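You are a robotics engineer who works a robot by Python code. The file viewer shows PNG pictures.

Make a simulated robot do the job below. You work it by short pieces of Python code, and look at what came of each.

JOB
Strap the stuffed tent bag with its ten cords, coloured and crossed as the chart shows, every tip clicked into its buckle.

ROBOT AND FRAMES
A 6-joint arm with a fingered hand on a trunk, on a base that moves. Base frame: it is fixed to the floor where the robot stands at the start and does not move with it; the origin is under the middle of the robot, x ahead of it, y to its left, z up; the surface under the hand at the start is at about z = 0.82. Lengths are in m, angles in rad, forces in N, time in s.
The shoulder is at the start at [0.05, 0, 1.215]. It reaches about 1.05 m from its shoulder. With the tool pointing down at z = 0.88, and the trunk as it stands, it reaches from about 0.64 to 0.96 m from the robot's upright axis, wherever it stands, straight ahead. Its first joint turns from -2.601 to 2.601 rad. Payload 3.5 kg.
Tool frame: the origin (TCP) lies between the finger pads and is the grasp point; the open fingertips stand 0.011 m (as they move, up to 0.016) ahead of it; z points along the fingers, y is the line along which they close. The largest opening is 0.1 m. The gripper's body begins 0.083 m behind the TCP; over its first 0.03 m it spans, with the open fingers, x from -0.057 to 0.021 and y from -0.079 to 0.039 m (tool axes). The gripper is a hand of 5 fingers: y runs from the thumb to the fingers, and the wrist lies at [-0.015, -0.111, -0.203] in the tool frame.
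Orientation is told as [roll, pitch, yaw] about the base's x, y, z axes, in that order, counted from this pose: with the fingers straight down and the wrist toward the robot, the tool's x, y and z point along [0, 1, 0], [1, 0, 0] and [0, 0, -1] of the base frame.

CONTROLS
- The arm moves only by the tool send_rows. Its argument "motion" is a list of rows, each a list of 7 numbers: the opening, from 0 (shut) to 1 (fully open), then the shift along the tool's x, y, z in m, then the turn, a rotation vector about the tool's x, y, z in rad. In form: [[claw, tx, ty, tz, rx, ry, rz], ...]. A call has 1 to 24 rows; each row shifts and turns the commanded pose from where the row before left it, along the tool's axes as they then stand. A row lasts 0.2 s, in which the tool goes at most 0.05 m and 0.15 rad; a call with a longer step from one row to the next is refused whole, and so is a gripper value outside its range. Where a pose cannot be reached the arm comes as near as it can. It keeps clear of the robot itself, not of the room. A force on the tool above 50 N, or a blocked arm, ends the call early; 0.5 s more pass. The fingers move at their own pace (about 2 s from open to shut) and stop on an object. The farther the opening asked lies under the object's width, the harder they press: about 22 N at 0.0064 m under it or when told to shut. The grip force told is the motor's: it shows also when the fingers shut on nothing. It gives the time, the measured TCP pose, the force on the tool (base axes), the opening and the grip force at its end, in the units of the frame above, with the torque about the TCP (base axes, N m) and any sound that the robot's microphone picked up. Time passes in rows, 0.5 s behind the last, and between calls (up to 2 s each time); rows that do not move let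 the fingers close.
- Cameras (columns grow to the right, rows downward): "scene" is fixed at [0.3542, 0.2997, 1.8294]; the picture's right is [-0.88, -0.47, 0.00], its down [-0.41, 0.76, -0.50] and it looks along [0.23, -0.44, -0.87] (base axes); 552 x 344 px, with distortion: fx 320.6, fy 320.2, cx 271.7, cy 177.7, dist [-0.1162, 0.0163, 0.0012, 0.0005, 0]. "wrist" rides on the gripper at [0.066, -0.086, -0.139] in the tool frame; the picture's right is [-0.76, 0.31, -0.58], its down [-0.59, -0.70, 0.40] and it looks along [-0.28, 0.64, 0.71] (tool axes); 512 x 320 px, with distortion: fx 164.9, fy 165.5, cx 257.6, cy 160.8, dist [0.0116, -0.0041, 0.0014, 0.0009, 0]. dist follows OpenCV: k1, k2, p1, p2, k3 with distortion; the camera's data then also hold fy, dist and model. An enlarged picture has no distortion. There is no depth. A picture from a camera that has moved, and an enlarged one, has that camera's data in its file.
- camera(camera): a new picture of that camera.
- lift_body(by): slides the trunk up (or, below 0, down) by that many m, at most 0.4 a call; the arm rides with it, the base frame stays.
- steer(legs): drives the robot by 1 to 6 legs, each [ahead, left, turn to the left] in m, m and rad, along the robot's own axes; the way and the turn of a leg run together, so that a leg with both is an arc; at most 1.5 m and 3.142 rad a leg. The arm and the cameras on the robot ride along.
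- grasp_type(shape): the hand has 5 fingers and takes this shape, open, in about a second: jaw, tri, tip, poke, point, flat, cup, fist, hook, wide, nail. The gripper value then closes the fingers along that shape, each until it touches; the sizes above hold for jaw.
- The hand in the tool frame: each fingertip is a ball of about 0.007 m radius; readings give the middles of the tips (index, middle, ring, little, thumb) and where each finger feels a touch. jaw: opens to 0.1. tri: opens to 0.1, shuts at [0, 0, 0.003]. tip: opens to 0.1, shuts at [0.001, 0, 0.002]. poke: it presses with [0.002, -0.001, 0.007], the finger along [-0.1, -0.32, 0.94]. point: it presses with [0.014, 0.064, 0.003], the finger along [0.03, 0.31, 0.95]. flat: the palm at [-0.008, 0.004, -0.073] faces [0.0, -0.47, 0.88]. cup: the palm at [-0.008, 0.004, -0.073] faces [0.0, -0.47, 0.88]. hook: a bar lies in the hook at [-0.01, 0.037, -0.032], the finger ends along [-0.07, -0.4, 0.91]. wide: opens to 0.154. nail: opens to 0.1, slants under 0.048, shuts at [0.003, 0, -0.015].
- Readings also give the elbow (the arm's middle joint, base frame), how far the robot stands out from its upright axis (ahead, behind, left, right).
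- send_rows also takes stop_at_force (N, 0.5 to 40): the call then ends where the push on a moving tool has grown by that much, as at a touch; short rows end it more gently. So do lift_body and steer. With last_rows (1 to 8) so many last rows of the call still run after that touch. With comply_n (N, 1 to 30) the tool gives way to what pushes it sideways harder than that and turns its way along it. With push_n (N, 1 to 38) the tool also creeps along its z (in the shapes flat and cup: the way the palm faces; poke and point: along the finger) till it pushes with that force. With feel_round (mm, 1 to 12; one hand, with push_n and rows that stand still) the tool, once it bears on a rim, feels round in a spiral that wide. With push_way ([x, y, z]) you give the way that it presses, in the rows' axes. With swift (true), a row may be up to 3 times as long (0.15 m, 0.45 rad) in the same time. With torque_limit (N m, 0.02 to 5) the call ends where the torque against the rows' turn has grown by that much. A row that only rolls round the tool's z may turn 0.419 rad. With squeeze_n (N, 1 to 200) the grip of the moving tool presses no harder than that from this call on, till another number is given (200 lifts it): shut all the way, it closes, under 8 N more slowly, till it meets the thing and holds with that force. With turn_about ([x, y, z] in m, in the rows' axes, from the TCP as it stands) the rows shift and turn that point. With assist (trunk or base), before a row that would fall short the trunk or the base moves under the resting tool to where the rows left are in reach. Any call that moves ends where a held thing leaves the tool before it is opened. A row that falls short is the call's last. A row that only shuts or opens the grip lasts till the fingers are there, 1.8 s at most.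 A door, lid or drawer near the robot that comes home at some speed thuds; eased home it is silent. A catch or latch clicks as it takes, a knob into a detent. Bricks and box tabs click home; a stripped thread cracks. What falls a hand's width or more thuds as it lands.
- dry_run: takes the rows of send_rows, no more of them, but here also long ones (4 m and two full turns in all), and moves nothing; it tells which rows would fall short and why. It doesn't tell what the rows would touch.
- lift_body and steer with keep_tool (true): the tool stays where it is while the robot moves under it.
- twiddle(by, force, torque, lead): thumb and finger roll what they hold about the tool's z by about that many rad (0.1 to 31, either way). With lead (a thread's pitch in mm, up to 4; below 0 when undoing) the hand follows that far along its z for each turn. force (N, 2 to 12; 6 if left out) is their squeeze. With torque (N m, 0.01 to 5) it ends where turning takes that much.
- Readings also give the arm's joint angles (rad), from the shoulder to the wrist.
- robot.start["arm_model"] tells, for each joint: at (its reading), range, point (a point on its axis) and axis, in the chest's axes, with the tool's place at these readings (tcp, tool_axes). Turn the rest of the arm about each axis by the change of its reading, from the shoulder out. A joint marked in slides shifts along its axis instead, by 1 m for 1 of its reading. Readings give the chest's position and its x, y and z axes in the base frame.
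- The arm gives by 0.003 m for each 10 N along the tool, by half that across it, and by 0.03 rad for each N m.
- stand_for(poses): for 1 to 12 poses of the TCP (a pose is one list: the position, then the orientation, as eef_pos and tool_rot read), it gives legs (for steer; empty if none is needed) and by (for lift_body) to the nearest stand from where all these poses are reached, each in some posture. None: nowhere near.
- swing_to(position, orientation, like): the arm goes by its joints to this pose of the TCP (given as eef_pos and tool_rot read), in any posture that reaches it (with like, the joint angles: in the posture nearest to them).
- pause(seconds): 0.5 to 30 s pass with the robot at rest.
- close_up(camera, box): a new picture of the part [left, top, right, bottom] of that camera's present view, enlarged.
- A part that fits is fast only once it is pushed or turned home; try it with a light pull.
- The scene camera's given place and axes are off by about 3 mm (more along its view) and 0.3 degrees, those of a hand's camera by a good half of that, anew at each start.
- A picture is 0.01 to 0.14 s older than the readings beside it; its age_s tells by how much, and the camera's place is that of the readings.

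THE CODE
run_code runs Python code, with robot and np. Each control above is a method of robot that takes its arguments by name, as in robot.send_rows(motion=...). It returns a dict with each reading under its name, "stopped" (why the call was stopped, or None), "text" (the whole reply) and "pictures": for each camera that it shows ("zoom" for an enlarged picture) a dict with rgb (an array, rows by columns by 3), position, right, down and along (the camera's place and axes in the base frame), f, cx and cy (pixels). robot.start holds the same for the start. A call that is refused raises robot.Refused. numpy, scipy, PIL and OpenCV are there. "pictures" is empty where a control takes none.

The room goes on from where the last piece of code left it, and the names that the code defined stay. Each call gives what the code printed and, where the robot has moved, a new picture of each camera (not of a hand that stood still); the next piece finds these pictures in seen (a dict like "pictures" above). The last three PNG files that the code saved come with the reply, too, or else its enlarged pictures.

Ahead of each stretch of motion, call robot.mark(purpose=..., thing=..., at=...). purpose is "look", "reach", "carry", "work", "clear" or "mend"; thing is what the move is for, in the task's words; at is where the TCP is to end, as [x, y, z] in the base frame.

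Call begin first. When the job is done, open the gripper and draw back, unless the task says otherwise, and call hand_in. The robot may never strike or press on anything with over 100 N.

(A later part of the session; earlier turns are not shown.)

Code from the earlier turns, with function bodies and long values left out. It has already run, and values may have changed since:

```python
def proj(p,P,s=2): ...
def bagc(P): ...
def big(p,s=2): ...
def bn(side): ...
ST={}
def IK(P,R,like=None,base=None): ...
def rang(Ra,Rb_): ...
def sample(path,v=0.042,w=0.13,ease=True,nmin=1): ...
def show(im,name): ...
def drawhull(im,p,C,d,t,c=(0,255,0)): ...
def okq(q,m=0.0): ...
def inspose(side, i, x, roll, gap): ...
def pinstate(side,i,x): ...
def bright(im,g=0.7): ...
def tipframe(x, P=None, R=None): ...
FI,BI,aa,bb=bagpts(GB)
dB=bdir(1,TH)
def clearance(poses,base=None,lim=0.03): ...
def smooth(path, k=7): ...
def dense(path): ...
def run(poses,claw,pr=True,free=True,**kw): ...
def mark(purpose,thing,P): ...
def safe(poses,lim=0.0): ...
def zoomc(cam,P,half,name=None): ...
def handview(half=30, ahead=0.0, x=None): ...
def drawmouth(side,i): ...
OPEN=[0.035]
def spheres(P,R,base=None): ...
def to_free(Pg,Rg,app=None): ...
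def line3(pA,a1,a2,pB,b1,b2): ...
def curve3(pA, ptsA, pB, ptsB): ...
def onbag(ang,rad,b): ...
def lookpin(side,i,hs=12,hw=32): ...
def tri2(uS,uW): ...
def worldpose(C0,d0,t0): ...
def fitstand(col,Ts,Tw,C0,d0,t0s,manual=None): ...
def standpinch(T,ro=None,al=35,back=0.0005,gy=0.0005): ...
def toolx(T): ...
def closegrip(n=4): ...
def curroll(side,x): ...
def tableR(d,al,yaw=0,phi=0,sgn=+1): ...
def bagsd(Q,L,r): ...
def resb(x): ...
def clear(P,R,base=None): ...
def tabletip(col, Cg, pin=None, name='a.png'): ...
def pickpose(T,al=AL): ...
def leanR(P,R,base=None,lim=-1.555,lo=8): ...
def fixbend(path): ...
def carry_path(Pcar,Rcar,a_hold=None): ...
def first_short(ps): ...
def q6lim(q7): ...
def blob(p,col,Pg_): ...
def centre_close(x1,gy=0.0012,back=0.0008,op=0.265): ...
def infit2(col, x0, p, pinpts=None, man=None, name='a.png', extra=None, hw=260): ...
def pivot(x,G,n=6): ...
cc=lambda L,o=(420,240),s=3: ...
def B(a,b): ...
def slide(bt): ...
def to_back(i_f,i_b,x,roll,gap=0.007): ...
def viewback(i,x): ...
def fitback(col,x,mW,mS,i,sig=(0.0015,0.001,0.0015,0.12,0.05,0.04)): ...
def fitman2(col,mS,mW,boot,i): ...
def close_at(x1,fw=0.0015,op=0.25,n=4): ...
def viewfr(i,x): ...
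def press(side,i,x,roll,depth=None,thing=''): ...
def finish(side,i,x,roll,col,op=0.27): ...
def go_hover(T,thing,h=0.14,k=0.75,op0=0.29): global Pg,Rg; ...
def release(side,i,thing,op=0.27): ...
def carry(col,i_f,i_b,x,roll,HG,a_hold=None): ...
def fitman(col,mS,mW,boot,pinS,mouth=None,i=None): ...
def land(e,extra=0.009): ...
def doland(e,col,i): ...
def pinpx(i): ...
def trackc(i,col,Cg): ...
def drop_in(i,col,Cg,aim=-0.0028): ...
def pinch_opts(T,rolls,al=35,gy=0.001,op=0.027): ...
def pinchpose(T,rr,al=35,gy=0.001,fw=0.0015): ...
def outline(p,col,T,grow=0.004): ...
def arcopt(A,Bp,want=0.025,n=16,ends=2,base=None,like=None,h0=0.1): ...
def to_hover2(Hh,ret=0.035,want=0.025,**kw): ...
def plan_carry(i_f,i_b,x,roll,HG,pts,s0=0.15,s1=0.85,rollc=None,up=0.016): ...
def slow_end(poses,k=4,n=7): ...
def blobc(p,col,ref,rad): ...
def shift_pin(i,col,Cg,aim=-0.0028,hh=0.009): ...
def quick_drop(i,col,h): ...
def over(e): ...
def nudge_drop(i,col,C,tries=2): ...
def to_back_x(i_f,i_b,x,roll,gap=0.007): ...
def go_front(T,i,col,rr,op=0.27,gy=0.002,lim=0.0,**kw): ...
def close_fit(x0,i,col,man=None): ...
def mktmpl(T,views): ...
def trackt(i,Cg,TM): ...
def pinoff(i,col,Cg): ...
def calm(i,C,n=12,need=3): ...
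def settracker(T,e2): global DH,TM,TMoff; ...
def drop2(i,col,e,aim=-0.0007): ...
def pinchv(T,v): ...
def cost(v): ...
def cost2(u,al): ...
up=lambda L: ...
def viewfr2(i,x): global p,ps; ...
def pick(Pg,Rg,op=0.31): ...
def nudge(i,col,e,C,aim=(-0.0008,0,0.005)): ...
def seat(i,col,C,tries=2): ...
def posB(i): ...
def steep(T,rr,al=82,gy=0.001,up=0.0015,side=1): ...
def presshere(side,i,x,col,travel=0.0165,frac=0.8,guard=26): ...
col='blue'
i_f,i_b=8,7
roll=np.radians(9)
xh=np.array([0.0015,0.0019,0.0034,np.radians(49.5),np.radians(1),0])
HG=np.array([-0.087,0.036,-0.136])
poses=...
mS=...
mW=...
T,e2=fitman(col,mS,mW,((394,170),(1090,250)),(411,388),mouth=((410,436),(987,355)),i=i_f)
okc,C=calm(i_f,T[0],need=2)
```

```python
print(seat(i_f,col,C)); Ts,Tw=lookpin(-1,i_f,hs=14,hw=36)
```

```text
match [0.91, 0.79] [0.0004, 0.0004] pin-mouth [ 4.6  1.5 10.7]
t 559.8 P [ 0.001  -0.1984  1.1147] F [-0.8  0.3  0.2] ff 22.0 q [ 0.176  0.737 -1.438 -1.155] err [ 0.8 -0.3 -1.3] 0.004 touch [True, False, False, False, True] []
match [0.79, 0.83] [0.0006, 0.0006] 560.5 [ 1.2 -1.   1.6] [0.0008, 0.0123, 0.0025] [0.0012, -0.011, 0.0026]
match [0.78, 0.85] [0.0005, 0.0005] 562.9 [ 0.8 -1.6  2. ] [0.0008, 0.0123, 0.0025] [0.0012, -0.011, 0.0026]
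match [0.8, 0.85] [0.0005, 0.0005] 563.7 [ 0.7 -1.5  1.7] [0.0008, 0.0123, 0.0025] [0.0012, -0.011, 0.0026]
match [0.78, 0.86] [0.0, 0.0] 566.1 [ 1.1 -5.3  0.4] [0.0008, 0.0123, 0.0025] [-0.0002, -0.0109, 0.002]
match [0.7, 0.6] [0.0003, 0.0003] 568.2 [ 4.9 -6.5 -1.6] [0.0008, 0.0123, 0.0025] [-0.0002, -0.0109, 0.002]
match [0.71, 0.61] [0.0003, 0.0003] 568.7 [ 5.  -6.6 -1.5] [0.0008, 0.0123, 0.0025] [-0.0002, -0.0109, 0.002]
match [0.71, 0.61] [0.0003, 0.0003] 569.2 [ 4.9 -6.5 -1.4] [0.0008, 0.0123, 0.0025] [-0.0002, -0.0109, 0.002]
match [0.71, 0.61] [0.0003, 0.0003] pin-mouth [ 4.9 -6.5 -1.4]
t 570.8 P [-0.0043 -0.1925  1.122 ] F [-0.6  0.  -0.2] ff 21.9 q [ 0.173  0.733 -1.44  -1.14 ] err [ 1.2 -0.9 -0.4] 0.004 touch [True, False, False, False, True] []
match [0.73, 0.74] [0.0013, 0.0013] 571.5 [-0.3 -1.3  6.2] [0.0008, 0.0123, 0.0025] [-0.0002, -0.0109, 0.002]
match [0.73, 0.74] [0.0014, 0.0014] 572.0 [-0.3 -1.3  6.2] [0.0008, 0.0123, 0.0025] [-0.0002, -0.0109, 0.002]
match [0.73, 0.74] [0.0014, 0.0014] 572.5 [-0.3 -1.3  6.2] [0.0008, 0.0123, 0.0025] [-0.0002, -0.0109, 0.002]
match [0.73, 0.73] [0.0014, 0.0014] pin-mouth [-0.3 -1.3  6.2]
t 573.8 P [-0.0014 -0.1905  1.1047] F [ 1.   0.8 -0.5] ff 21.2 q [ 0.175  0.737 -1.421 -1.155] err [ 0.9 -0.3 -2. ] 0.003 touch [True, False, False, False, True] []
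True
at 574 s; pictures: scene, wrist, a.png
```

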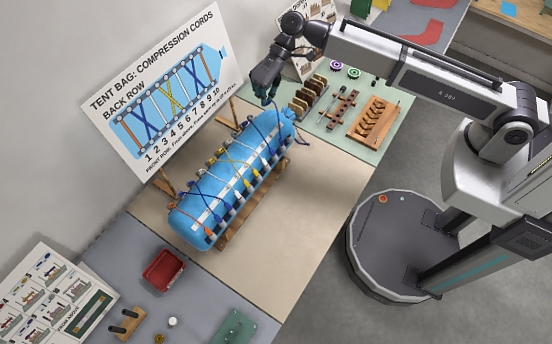

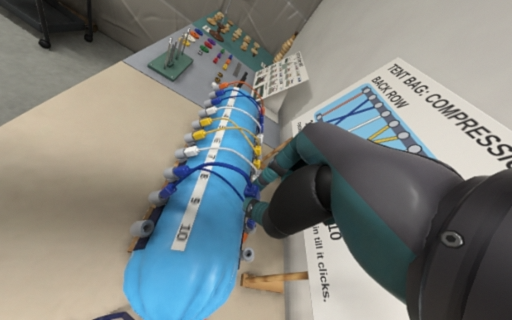

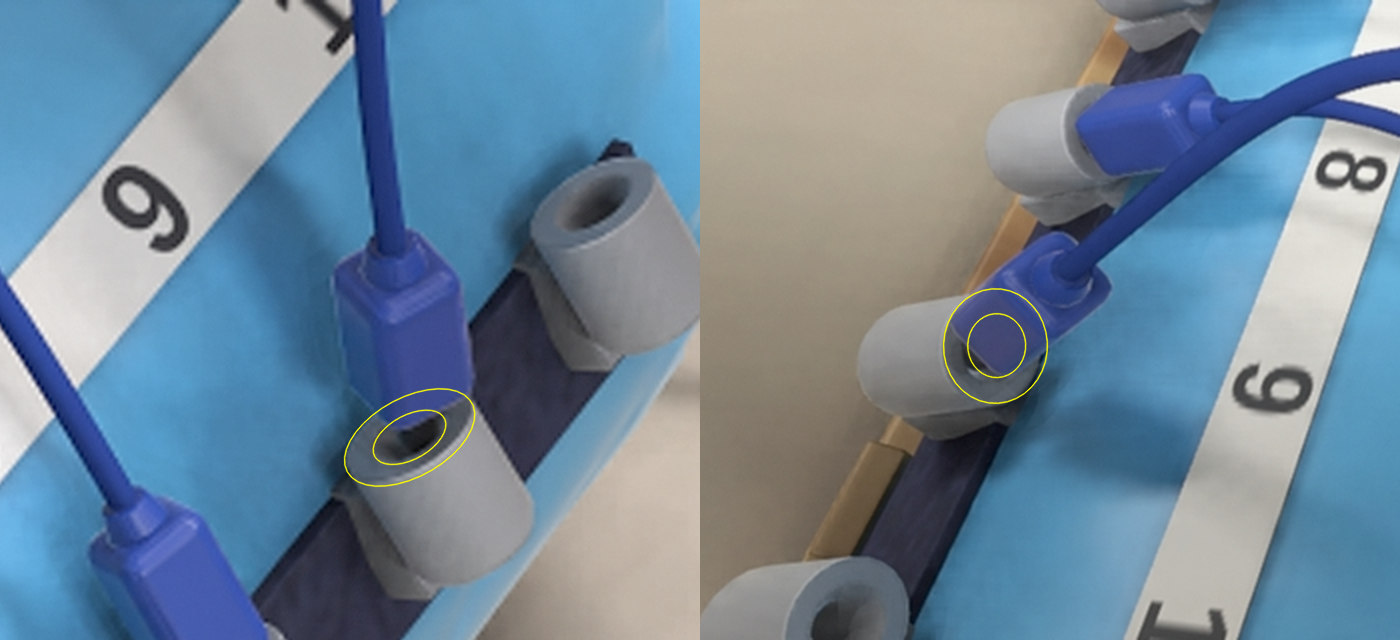

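```python
OPEN[0]=0.0135
vW=handview(30,0,xh)
poses=to_back_x(i_f,i_b,xh,roll)
print(np.array([bagc(P) for P,R in poses]).round(3))
print(safe(poses))
for rr in(5,9,13,17):
    OPEN[0]=0.0135; clearance([inspose(1,i_b,xh,np.radians(rr),-0.013)],lim=0.015); OPEN[0]=0.028; clearance([inspose(1,i_b,xh,np.radians(rr),-0.011)],lim=0.015)
OPEN[0]=0.0135
im=bright(big(vW),0.85); drawhull(im,vW,*tipframe(xh)); show(im,'a.png')
```

```text
chord [0.127, 0.124, 0.122, 0.121, 0.121, 0.122, 0.123, 0.125, 0.126]
[[ 0.006 -0.186  1.101]
 [ 0.02  -0.177  1.091]
 [ 0.032 -0.166  1.08 ]
 [ 0.042 -0.154  1.067]
 [ 0.049 -0.142  1.053]
 [ 0.055 -0.131  1.038]
 [ 0.06  -0.122  1.021]
 [ 0.062 -0.118  1.008]
 [ 0.064 -0.117  1.002]]
n 9 bad [] min [ 1.54   0.181  0.724 -1.417 -1.155] max [ 1.68   0.286  0.735 -1.397 -1.147] maxstep 0.02
clear {'bag': (14, 'ttip', 8), 'buckle': (24, 'itip', 8), 'blocks': (14, 'tIP', 8), 'cords': (7, 'tIP', 8)}
True
clear {'bag': (10, 'ttip', 0), 'buckle': (4, 'itip', 0), 'blocks': (2, 'tIP', 0), 'cords': (8, 'tIP', 0)}
clear {'bag': (10, 'ttip', 0), 'buckle': (8, 'itip', 0), 'blocks': (-1, 'tIP', 0), 'cords': (3, 'tIP', 0)}
clear {'bag': (9, 'ttip', 0), 'buckle': (4, 'itip', 0), 'blocks': (1, 'tIP', 0), 'cords': (6, 'tIP', 0)}
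clear {'bag': (8, 'ttip', 0), 'buckle': (8, 'itip', 0), 'blocks': (-3, 'tIP', 0), 'cords': (1, 'tIP', 0)}
clear {'bag': (8, 'ttip', 0), 'buckle': (4, 'itip', 0), 'blocks': (-1, 'tIP', 0), 'cords': (4, 'tIP', 0)}
clear {'bag': (6, 'ttip', 0), 'buckle': (8, 'itip', 0), 'blocks': (-4, 'tIP', 0), 'cords': (-2, 'tIP', 0)}
clear {'bag': (6, 'ttip', 0), 'buckle': (4, 'itip', 0), 'blocks': (-2, 'tIP', 0), 'cords': (3, 'tIP', 0)}
clear {'bag': (5, 'ttip', 0), 'buckle': (8, 'itip', 0), 'blocks': (-5, 'tIP', 0), 'cords': (-3, 'tIP', 0)}
at 574 s; pictures: scene, wrist, a.png
```

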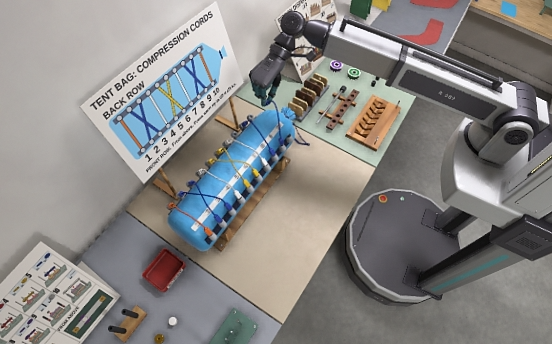

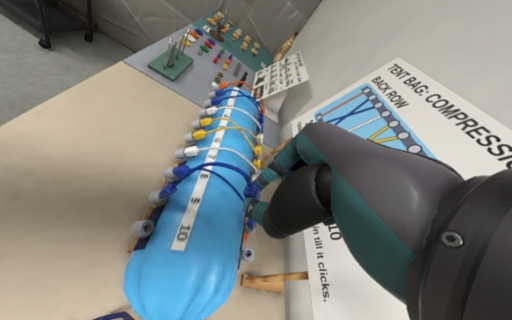

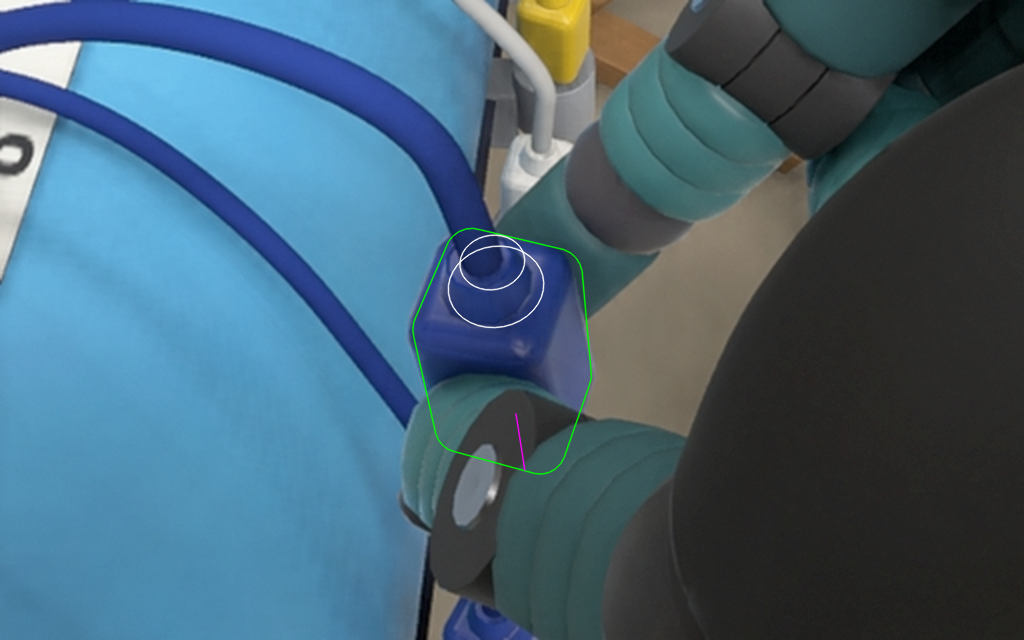

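```python
man=[(409,328),(414,305),(427,270),(442,240),(520,239),(560,250),(578,263),(584,300),(590,345),(593,375),(585,410),(416,360),(424,385)]
x1=infit2('blue',xh,vW,man=man,name='b.png')
xh=np.array([0.0019,0.0013,0.0035,np.radians(47),np.radians(1),0]); roll=np.radians(8)
poses=to_back_x(i_f,i_b,xh,roll)
if safe(poses):
    mark('carry','blue tip to back buckle 8',poses[-1][0]); r=run(poses,0); viewback(i_b,xh)
```

```text
rms 0.4 in hand [2.4 0.4 1.4] [46.9 -0.3 -1.6] pin [-14.4   0.3  19.3]
chord [0.126, 0.123, 0.121, 0.12, 0.12, 0.121, 0.123, 0.125, 0.126]
n 9 bad [] min [ 1.539  0.181  0.73  -1.457 -1.155] max [ 1.68   0.297  0.735 -1.419 -1.135] maxstep 0.02
clear {'bag': (15, 'ttip', 8), 'buckle': (23, 'itip', 8), 'blocks': (15, 'tIP', 8), 'cords': (9, 'tIP', 8)}
t 576.1 P [ 0.065  -0.1159  1.0016] F [ 0.5 -0.6 -0.7] ff 22.4 q [ 0.298  0.733 -1.45  -1.14 ] err [ 0.1  0.9 -0.7] 0.005 touch [True, False, False, False, True] []
300 155; 362 151; [-6.8 -0.1  0.4] [0.001, 0.0076, 0.0022] [0.0015, -0.0063, 0.0025]
at 576 s; pictures: scene, wrist, b.png, a.png
```

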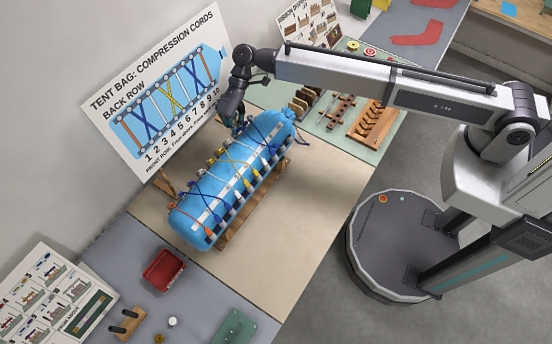

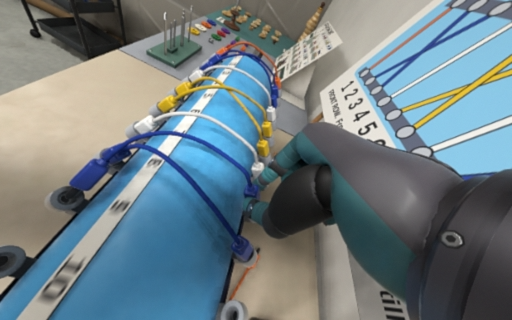

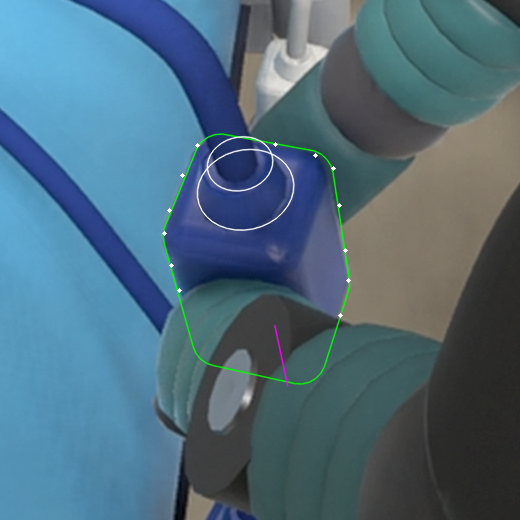

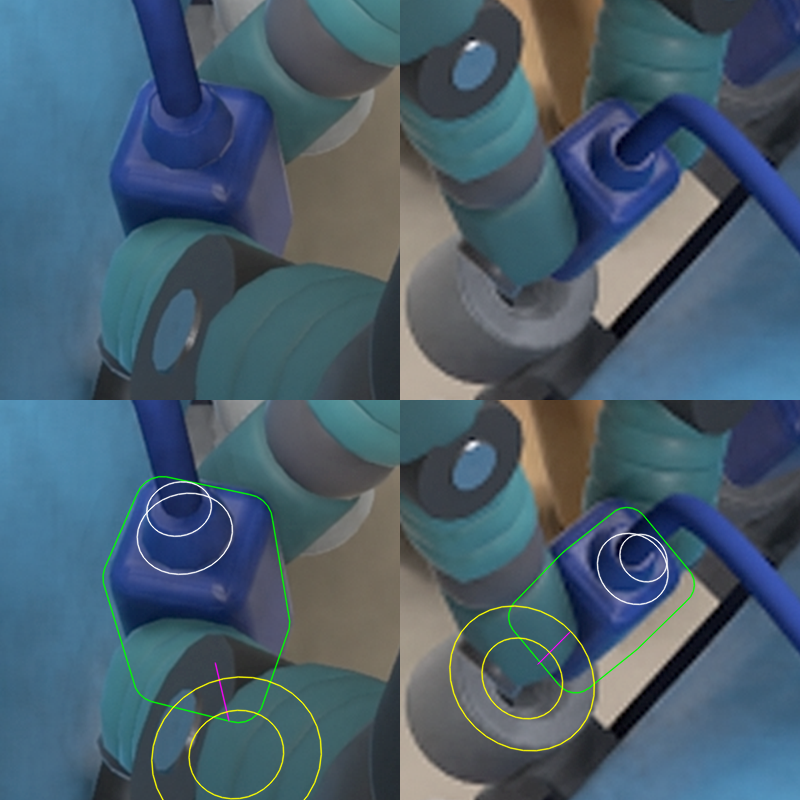

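```python
vW,vS=ST['vs']
vS2=zoomc('scene',BI[i_b]-dB*0.012,9); im=bright(big(vS2),0.75); im2=im.copy(); drawhull(im2,vS2,*tipframe(xh)); drawmouth(1,i_b)(im2,vS2); show(np.hstack([im[:,200:900],im2[:,200:900]]),'a.png')
for nm,v in(('dB',dB),('n',bn(1)),('b',bb)): print(nm,(proj(vS2,BI[i_b]+v*0.001)-proj(vS2,BI[i_b])).round(1),(proj(vW,BI[i_b]+v*0.001)-proj(vW,BI[i_b])).round(1))
show(bright(big(vW),0.75),'b.png')
```

```text
dB [-2.5  2.5] [1.  4.2]
n [-5.9 -5.5] [8.8 1. ]
b [-4.8  5.3] [ 1.6 -8.3]
at 576 s; pictures: a.png, b.png
```

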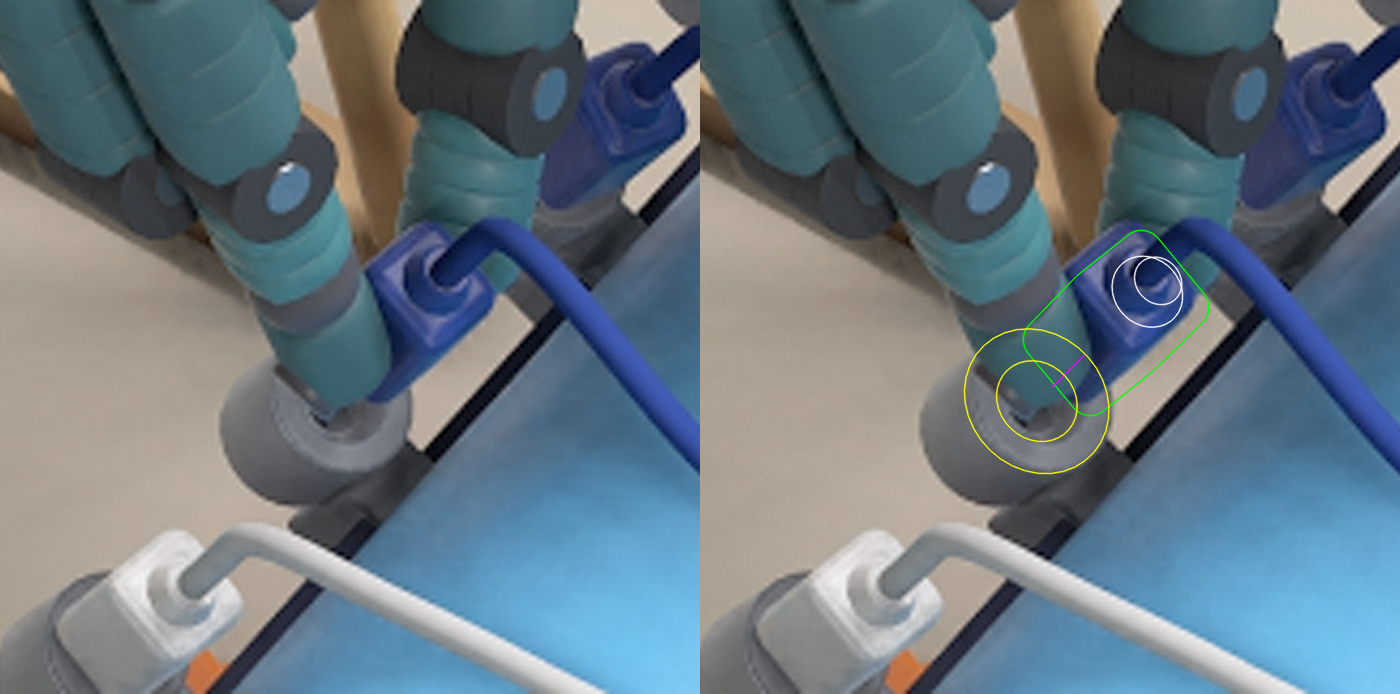

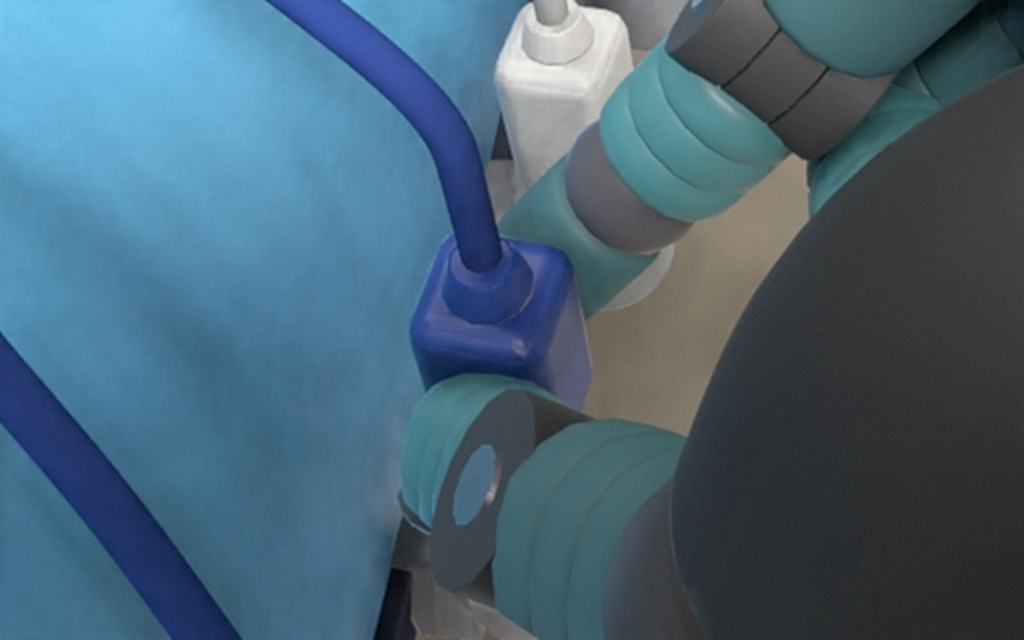

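```python
xh=np.array([0.0005,0.0014,0.0022,np.radians(47),np.radians(0.5),0])
ok=finish(1,i_b,xh,roll,col,op=0.285); print(ok,ST['r']['fingertips'][0],ST['r']['fingertips'][4])
if ok: Ts,Tw=lookpin(-1,i_f,hs=14,hw=44)
else: viewback(i_b,xh)
```

```text
clear {'bag': (7, 'ttip', 0), 'buckle': (4, 'itip', 0), 'blocks': (1, 'tIP', 0), 'cords': (6, 'tIP', 0)}
t 578.2 P [ 0.0734 -0.1164  0.9847] F [-8.22  1.07 13.37] ff 22.1 q [ 0.312  0.747 -1.447 -1.168] err [-3.1  0.5  6.3] 0.008 touch [True, False, False, False, True] ['heard: snap']
pin [12.4  0.3  0.3] F [-15.7  -0.5   0.3]
pull: pin [10.2 -0.1 -0.4] F [ 3.5 -2.4 -1.2] None
t 582.0 P [ 0.0718 -0.1169  0.9873] F [ 0.13 -0.06 -0.37] ff 0.0 q [ 0.305  0.742 -1.447 -1.161] err [ 1.  -0.4 -1. ] 0.005 touch [False, False, False, False, True] []
True [-0.0001, 0.0212, 0.004] [0.0004, -0.0217, 0.0034]
at 582 s; pictures: scene, wrist, a.png
```

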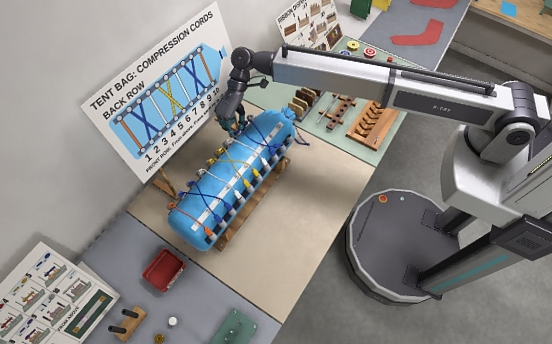

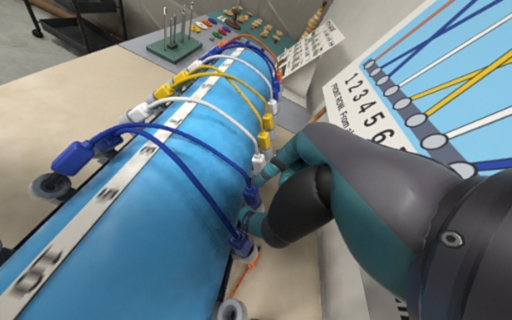

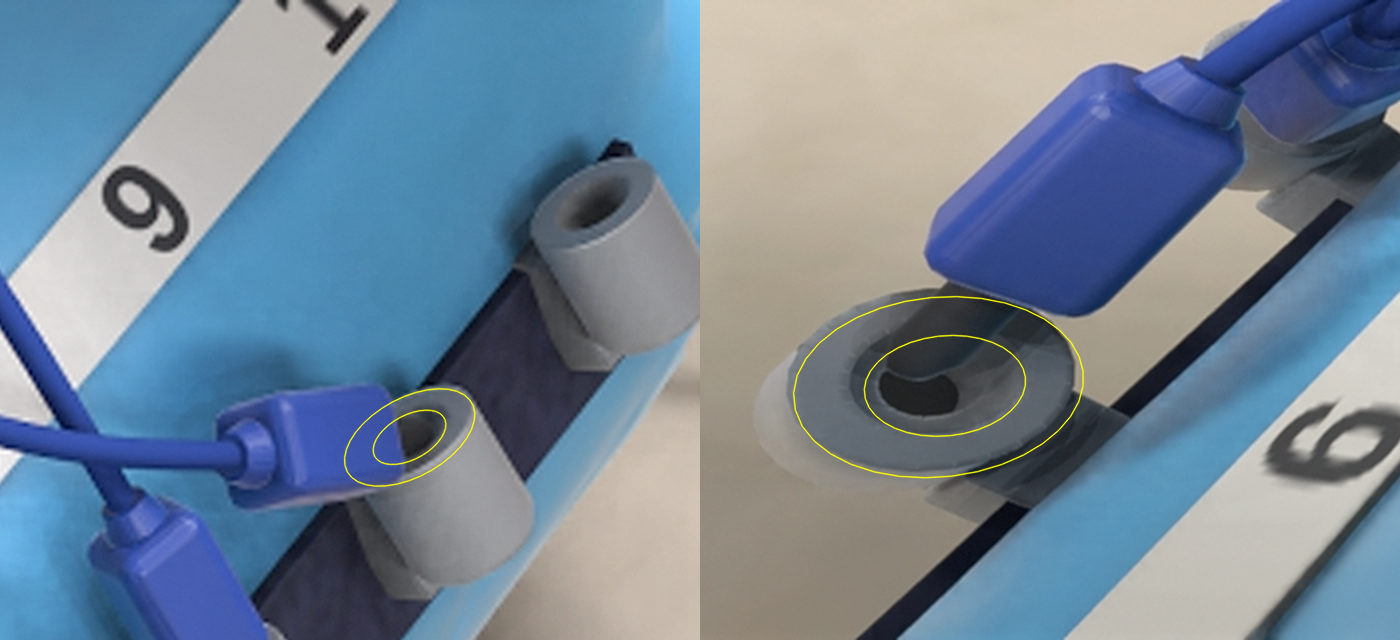

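```python
mS=[(216,420),(228,405),(280,392),(330,387),(372,385),(388,395),(400,430),(404,465),(392,483),(340,496),(280,506),(245,508),(232,495)]
mW=[(925,250),(932,220),(975,175),(1030,122),(1085,70),(1105,63),(1130,67),(1243,135),(1243,165),(1200,213),(1150,262),(1105,307),(1075,316),(1000,297),(940,274)]
T=fitman2('blue',mS,mW,((245,455),(1215,75)),i_f)
```

```text
res mm 0.16 C [-0.074  -0.1428  0.9877] d [-0.2631 -0.7778 -0.5708] t [-0.7346 -0.222   0.6412] off [-0.1  0.1 -0.   0. ]
pin [-0.3  2.7 -0.9] tilt 51.3
at 582 s; pictures: a.png
```

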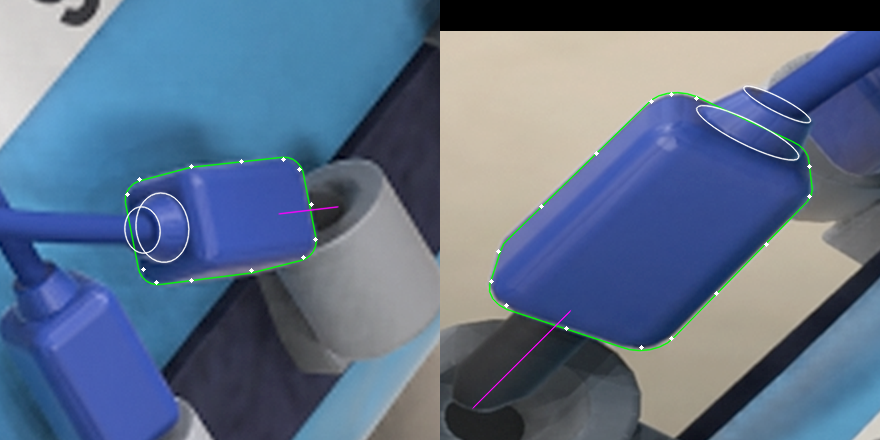

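```python
import itertools
OPEN[0]=0.024; res=[]
for v in itertools.product((20,30,40,50),(-12,0,12),(-20,-10,0,10,20),(0,2),(0.5,),(0,2)):
    P,R=pinchv(T,v); q=IK(P,R,like=np.array([-0.3,1.5,0,0.05,0.3,-1,-1.0]))
    if not okq(q): continue
    D=clear(P,R); m=min(D.items(),key=lambda kv:kv[1][0]); res.append((round(m[1][0]*1000,1),v,m[0],m[1][1],q[[3,4,5,6]].round(2)))
res.sort(key=lambda z:-z[0]); print(len(res))
for z in res[:14]: print(z)
print()
for z in [z for z in res if z[1][1]==0 and abs(z[1][2])<=10][:10]: print(z)
```

```text
240
(9.3, (20, -12, 20, 0, 0.5, 0), 'buckle', 'itip', array([ 0.15,  0.12, -1.59, -2.38]))
(9.3, (30, -12, 20, 0, 0.5, 0), 'buckle', 'itip', array([ 0.18,  0.02, -1.69, -2.24]))
(9.3, (40, -12, 20, 0, 0.5, 0), 'buckle', 'itip', array([ 0.21, -0.05, -1.79, -2.12]))
(8.8, (20, -12, 20, 0, 0.5, 2), 'buckle', 'itip', array([ 0.15,  0.12, -1.59, -2.38]))
(8.7, (30, -12, 20, 0, 0.5, 2), 'buckle', 'itip', array([ 0.18,  0.02, -1.69, -2.24]))
(8.6, (20, -12, 10, 2, 0.5, 2), 'buckle', 'itip', array([ 0.15,  0.25, -1.55, -2.32]))
(8.6, (30, -12, 10, 2, 0.5, 2), 'buckle', 'itip', array([ 0.17,  0.16, -1.65, -2.18]))
(8.6, (40, -12, 10, 2, 0.5, 2), 'buckle', 'itip', array([ 0.21,  0.09, -1.76, -2.06]))
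(8.6, (40, -12, 20, 0, 0.5, 2), 'buckle', 'itip', array([ 0.21, -0.05, -1.79, -2.12]))
(8.3, (20, -12, 10, 2, 0.5, 0), 'buckle', 'itip', array([ 0.14,  0.25, -1.55, -2.32]))
(8.3, (30, -12, 10, 2, 0.5, 0), 'buckle', 'itip', array([ 0.17,  0.16, -1.65, -2.18]))
(8.3, (40, -12, 10, 2, 0.5, 0), 'buckle', 'itip', array([ 0.2 ,  0.09, -1.76, -2.06]))
(8.1, (20, -12, 20, 2, 0.5, 0), 'buckle', 'itip', array([ 0.15,  0.12, -1.59, -2.38]))
(8.0, (30, -12, 20, 2, 0.5, 0), 'buckle', 'itip', array([ 0.18,  0.02, -1.69, -2.24]))

(6.5, (40, 0, 10, 2, 0.5, 2), 'buckle', 'itip', array([ 0.18, -0.02, -1.62, -1.93]))
(6.4, (20, 0, 10, 2, 0.5, 2), 'buckle', 'itip', array([ 0.11,  0.12, -1.37, -2.2 ]))
(6.4, (30, 0, 10, 2, 0.5, 2), 'buckle', 'itip', array([ 0.14,  0.04, -1.5 , -2.06]))
(5.8, (20, 0, 10, 2, 0.5, 0), 'buckle', 'itip', array([ 0.11,  0.12, -1.37, -2.2 ]))
(5.8, (30, 0, 10, 2, 0.5, 0), 'buckle', 'itip', array([ 0.14,  0.04, -1.49, -2.05]))
(5.8, (40, 0, 10, 2, 0.5, 0), 'buckle', 'itip', array([ 0.18, -0.02, -1.62, -1.93]))
(5.2, (30, 0, 10, 0, 0.5, 2), 'buckle', 'itip', array([ 0.14,  0.04, -1.5 , -2.05]))
(5.2, (40, 0, 10, 0, 0.5, 2), 'buckle', 'itip', array([ 0.18, -0.02, -1.62, -1.93]))
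(5.1, (20, 0, 10, 0, 0.5, 2), 'buckle', 'itip', array([ 0.11,  0.12, -1.38, -2.2 ]))
(4.6, (20, 0, 0, 2, 0.5, 2), 'buckle', 'itip', array([ 0.1 ,  0.23, -1.33, -2.13]))
at 582 s; pictures: none, as the robot has not moved
```

```python
v=(35,-3,6,1.5,0.5,2); Pg,Rg=pinchv(T,v); OPEN[0]=0.025
poses=fixbend(to_free(Pg,Rg)); print(rang(poses[-1][1],Rg))
clearance(poses[2:],lim=0.02)
if safe(poses,-0.002):
    mark('reach','blue tip leaning in front buckle 9',Pg)
    r=run(poses,[0.25]*len(poses))
    x0=toolx(T); print(x0[:3]*1000,np.degrees(x0[3:]),r['fingertips'][0],r['fingertips'][4]); viewfr(i_f,x0)
```

```text
0.0
clear {'bag': (13, 'ttip', 12), 'buckle': (6, 'itip', 12), 'blocks': (7, 'itip', 12), 'cords': (19, 'curl', 12)}
n 15 bad [] min [ 1.557  0.158  0.09  -1.679 -1.999] max [ 1.672  0.312  0.731 -1.478 -1.15 ] maxstep 0.09
clear {'bag': (13, 'ttip', 14), 'buckle': (6, 'itip', 14), 'blocks': (7, 'itip', 14), 'cords': (19, 'curl', 14)}
Traceback (most recent call last):
  File "code311", line 6, in <module>
    r=run(poses,[0.25]*len(poses))
  File "code55", line 13, in run
    r=upd(robot.send_rows(motion=rows[i:i+24],**kw),False)
          ~~~~~~~~~~~~~~~^^^^^^^^^^^^^^^^^^^^^^^^^^
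Refused: row 8 steps farther than a row can; nothing moved
at 582 s; pictures: scene, wrist
```

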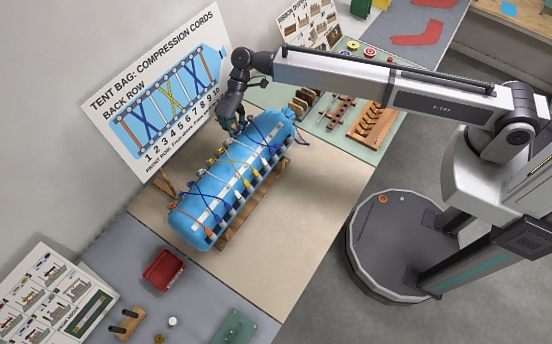

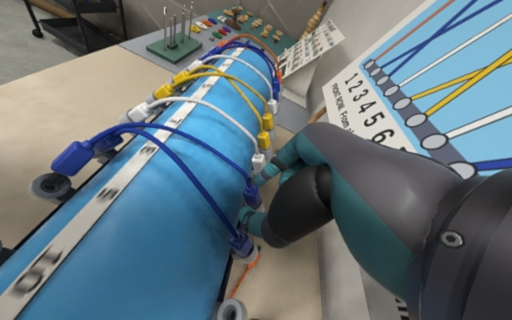

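```python
body=sample(smooth(dense([ST['cmd']]+poses[:-4]),1),v=0.03,w=0.135,ease=False)+poses[-4:]
print([round(rang(a[1],b[1]),3) for a,b in zip([ST['cmd']]+body[:-1],body)]); print(np.array([bagc(P) for P,R in body]).round(3))
if safe(body,-0.002) and max(rang(a[1],b[1]) for a,b in zip([ST['cmd']]+body[:-1],body))<0.149:
    mark('reach','blue tip leaning in front buckle 9',Pg)
    r=run(body,[0.25]*len(body))
    x0=toolx(T); print(x0[:3]*1000,np.degrees(x0[3:]),r['fingertips'][0],r['fingertips'][4]); viewfr(i_f,x0)
```

```text
[0.03, 0.133, 0.133, 0.133, 0.133, 0.133, 0.133, 0.133, 0.132, 0.133, 0.118, 0.0, 0.0, 0.0, 0.0]
[[ 0.077 -0.119  1.017]
 [ 0.073 -0.121  1.031]
 [ 0.061 -0.122  1.041]
 [ 0.044 -0.124  1.05 ]
 [ 0.022 -0.125  1.056]
 [-0.001 -0.126  1.059]
 [-0.024 -0.126  1.058]
 [-0.045 -0.127  1.056]
 [-0.065 -0.128  1.05 ]
 [-0.08  -0.13   1.04 ]
 [-0.088 -0.135  1.016]
 [-0.082 -0.139  1.004]
 [-0.077 -0.142  0.996]
 [-0.075 -0.143  0.992]
 [-0.074 -0.144  0.991]]
n 15 bad [] min [ 1.559  0.158  0.09  -1.677 -1.999] max [ 1.672  0.31   0.726 -1.483 -1.159] maxstep 0.09
clear {'bag': (13, 'ttip', 14), 'buckle': (6, 'itip', 14), 'blocks': (7, 'itip', 14), 'cords': (19, 'curl', 14)}
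t 585.4 P [-0.0731 -0.1429  0.9917] F [-0.7 -0.3  0. ] ff 0.0 q [ 0.169  0.093 -1.585 -2.004] err [1.2 0.6 1.1] 0.003 touch [] []
[-0.1974  2.2209  2.4962] [144.6906  -5.9388   3.0547] [0.0012, 0.0192, 0.004] [0.0003, -0.0197, 0.0037]
at 585 s; pictures: scene, wrist, a.png
```

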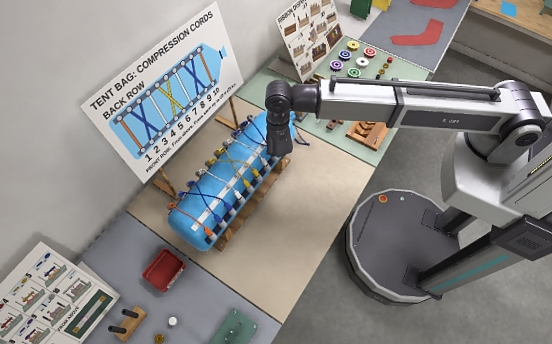

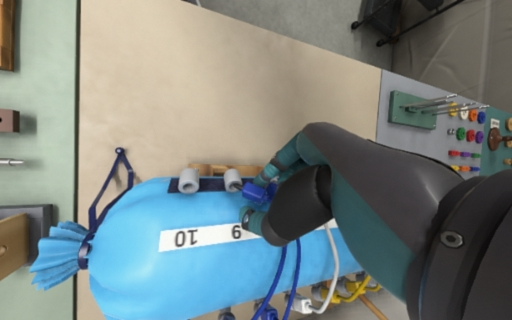

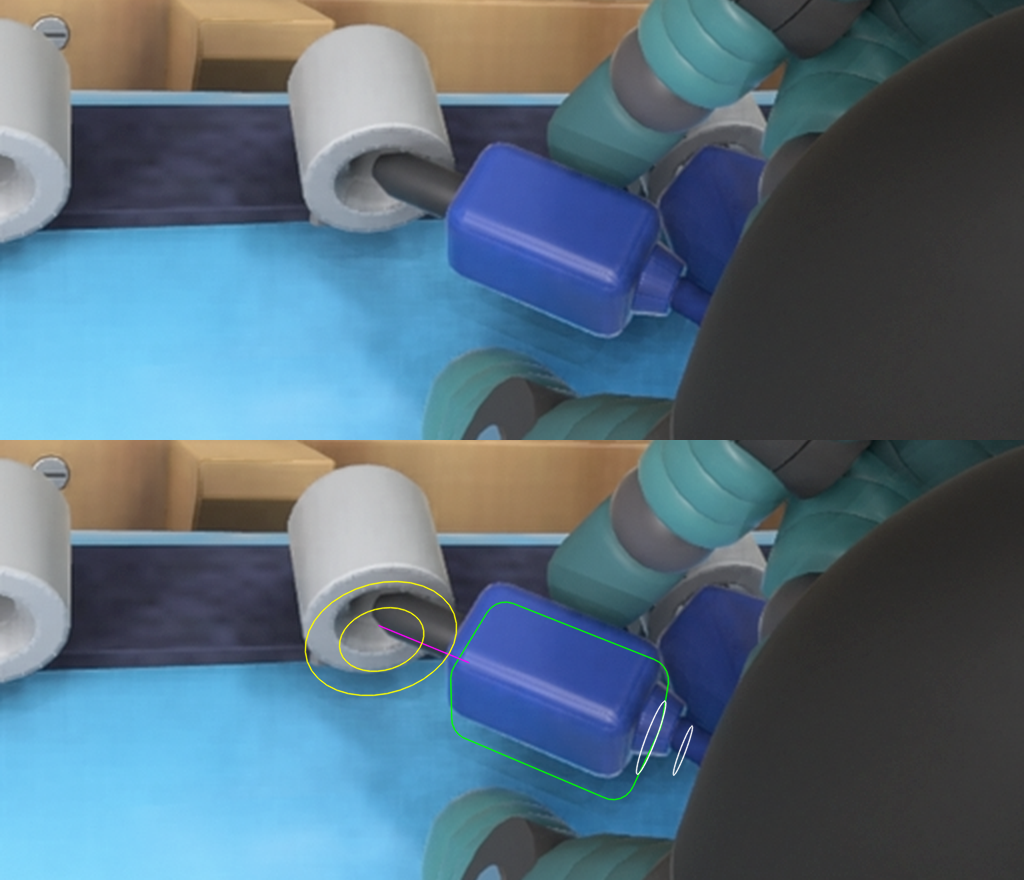

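```python
_,d_,t_=tipframe(x0,np.zeros(3),np.eye(3))
x1=x0.copy(); x1[:3]+=np.array([0,0.0018,0])+t_*0.001+d_*0.0008
dl=np.array([0,0.0013,0])+t_*0.0005; Pc,Rc=ST['cmd']; G=(Pc+Rc@dl,Rc); x1[:3]-=dl
r=run([G,G],[0.22,0.18]); r=closegrip(); t=r['touch']; print(r['fingertips'][0],r['fingertips'][4]); x1[1]=(t[0][1]+t[4][1])/2; x1[5]=0.0
p=viewfr(i_f,x1)
```

```text
t 587.1 P [-0.075  -0.1432  0.99  ] F [-1.2 -0.4  0.7] ff 8.2 q [ 0.168  0.093 -1.583 -2.002] err [ 0.  -0.4 -0.7] 0.002 touch [True, False, False, False, True] []
t 588.1 P [-0.0749 -0.1433  0.99  ] F [0.05 0.   0.02] ff 21.6 q [ 0.168  0.093 -1.583 -2.002] err [ 0.1 -0.3 -0.4] 0.001 touch [True, False, False, False, True] []
touch ([0.0011, 0.0079, 0.0029], [-0.0014, -0.0059, 0.0014])
[0.0019, 0.0122, 0.0025] [-0.0005, -0.0094, 0.0016]
at 588 s; pictures: scene, wrist, a.png
```

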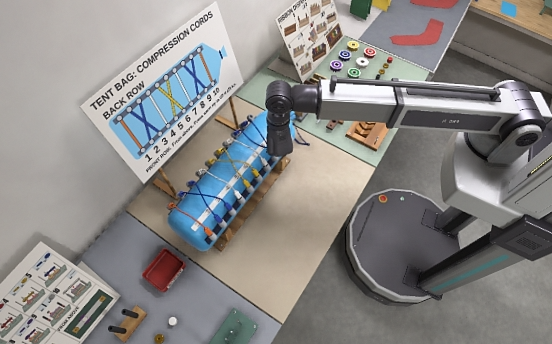

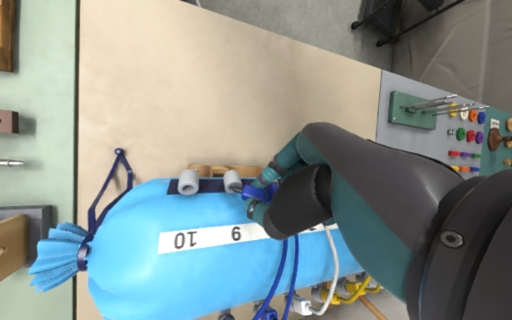

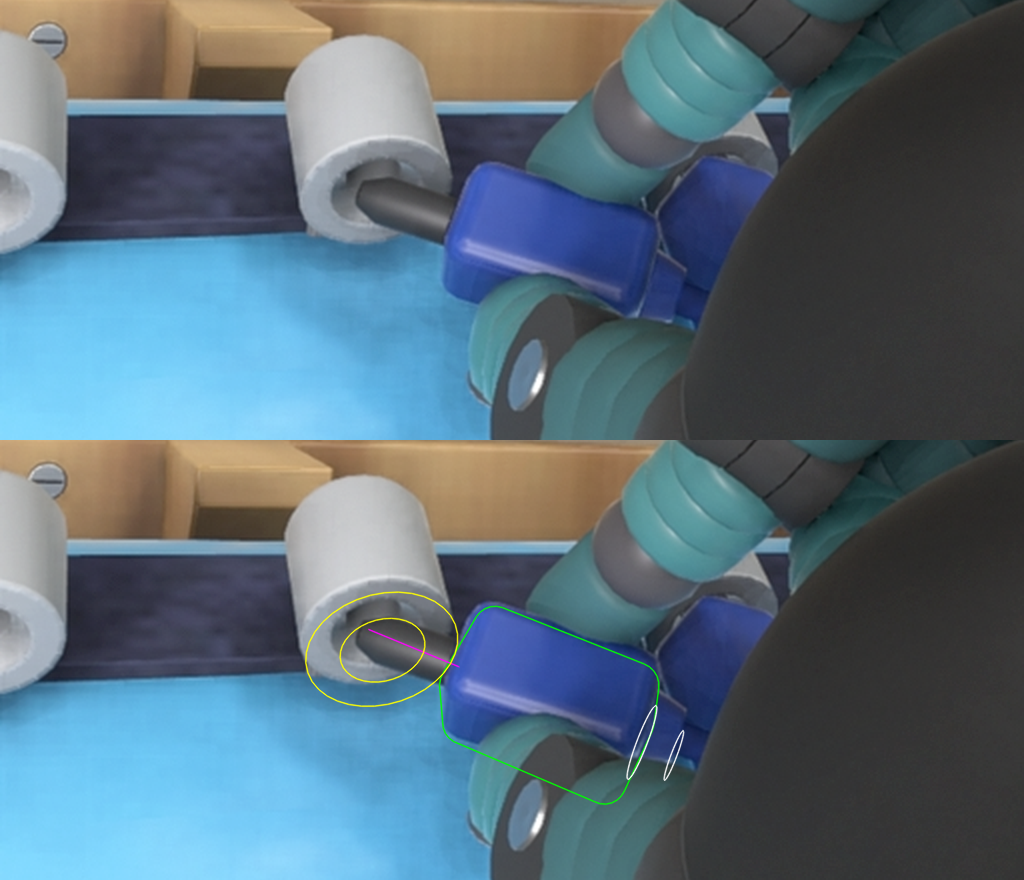

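```python
man=[(u,v+100) for u,v in[(443,250),(452,220),(463,190),(474,168),(492,162),(520,170),(640,208),(657,222),(657,245),(443,275),(448,294),(470,302)]]
xf=infit2('blue',x1,p,pinpts=[(362,295),(400,306),(445,318)],man=man,extra=drawmouth(-1,i_f))
print(pinstate(-1,i_f,xf))
for rr in(0,5,10,15):
    G=inspose(-1,i_f,xf,np.radians(rr),0.002); q=IK(*G,like=np.array([-0.3,1.5,0,0.05,0.3,-1,-1.0])); print(rr,q.round(2),okq(q),round(rang(G[1],ST['R']),2),end=' '); OPEN[0]=0.0135; clearance([G,inspose(-1,i_f,xf,np.radians(rr),-0.013)],lim=0.015); OPEN[0]=0.027; clearance([inspose(-1,i_f,xf,np.radians(rr),-0.011)],lim=0.015)
OPEN[0]=0.0135
```

```text
rms 1.13 in hand [2.  1.  0.4] [150.8   2.9  -1.2] pin [23.4 -0.2 12.3]
[-3.9074  6.7375 -5.1416]
0 [-0.28  1.49  0.    0.03  0.58 -0.83 -1.58] True 1.13 clear {'bag': (7, 'itip', 1), 'buckle': (6, 'ttip', 1), 'blocks': (13, 'imid', 1)}
clear {'bag': (7, 'itip', 0), 'buckle': (11, 'itip', 0), 'blocks': (11, 'imid', 0)}
5 [-0.31  1.5   0.    0.03  0.45 -0.79 -1.43] True 1.16 clear {'bag': (6, 'itip', 1), 'buckle': (6, 'ttip', 1), 'blocks': (10, 'imid', 1)}
clear {'bag': (5, 'itip', 0), 'buckle': (11, 'itip', 0), 'blocks': (8, 'imid', 0), 'cords': (14, 'imid', 0)}
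10 [-0.35  1.51  0.    0.03  0.3  -0.78 -1.27] True 1.19 clear {'bag': (5, 'itip', 1), 'buckle': (6, 'ttip', 1), 'blocks': (7, 'imid', 1), 'cords': (14, 'imid', 1)}
clear {'bag': (4, 'itip', 0), 'buckle': (11, 'itip', 0), 'blocks': (5, 'imid', 0), 'cords': (11, 'imid', 0)}
15 [-0.38  1.52  0.    0.03  0.15 -0.78 -1.1 ] True 1.23 clear {'bag': (4, 'itip', 1), 'buckle': (6, 'ttip', 1), 'blocks': (4, 'imid', 1), 'cords': (11, 'imid', 1)}
clear {'bag': (2, 'itip', 0), 'buckle': (11, 'itip', 0), 'blocks': (2, 'imid', 0), 'cords': (8, 'imid', 0)}
at 588 s; pictures: a.png
```

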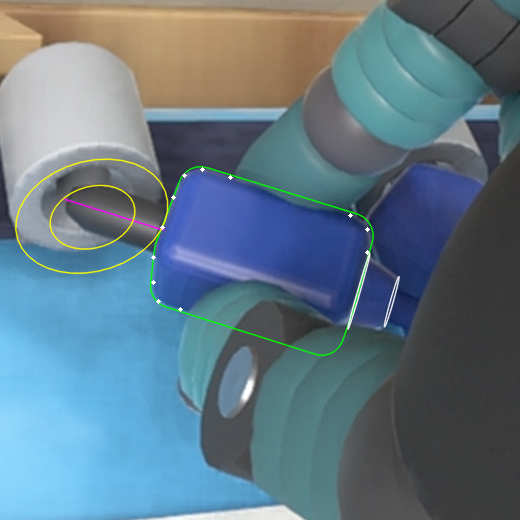

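```python
rollf=np.radians(4); G=inspose(-1,i_f,xf,rollf,0.0035); poses=pivot(xf,G,n=10)
print([round(rang(a[1],b[1]),3) for a,b in zip([ST['cmd']]+poses[:-1],poses)])
if safe(poses,0.0):
    mark('carry','blue tip upright over front buckle 9',G[0]); r=run(poses,0,stop_at_force=8); viewfr2(i_f,xf)
```

```text
[0.134, 0.133, 0.13, 0.127, 0.122, 0.116, 0.109, 0.101, 0.093, 0.085]
n 10 bad [] min [ 1.503  0.033  0.149 -1.511 -1.931] max [ 1.584  0.155  0.474 -0.801 -1.458] maxstep 0.08
clear {'bag': (8, 'itip', 3), 'buckle': (8, 'itip', 0), 'blocks': (5, 'itip', 2), 'cords': (12, 'mid', 3)}
t 590.9 P [-0.0623 -0.1626  0.9987] F [-0.3  0.1 -0.9] ff 22.0 q [ 0.035  0.471 -0.798 -1.461] err [ 0.6 -0.5  1. ] 0.005 touch [True, False, False, False, True] []
[-3.96   -0.0649 -0.1876] [[0.0017, 0.0091, 0.0025], None, None, None, [0.0028, -0.0047, 0.0026]]
at 591 s; pictures: scene, wrist, a.png, b.png
```

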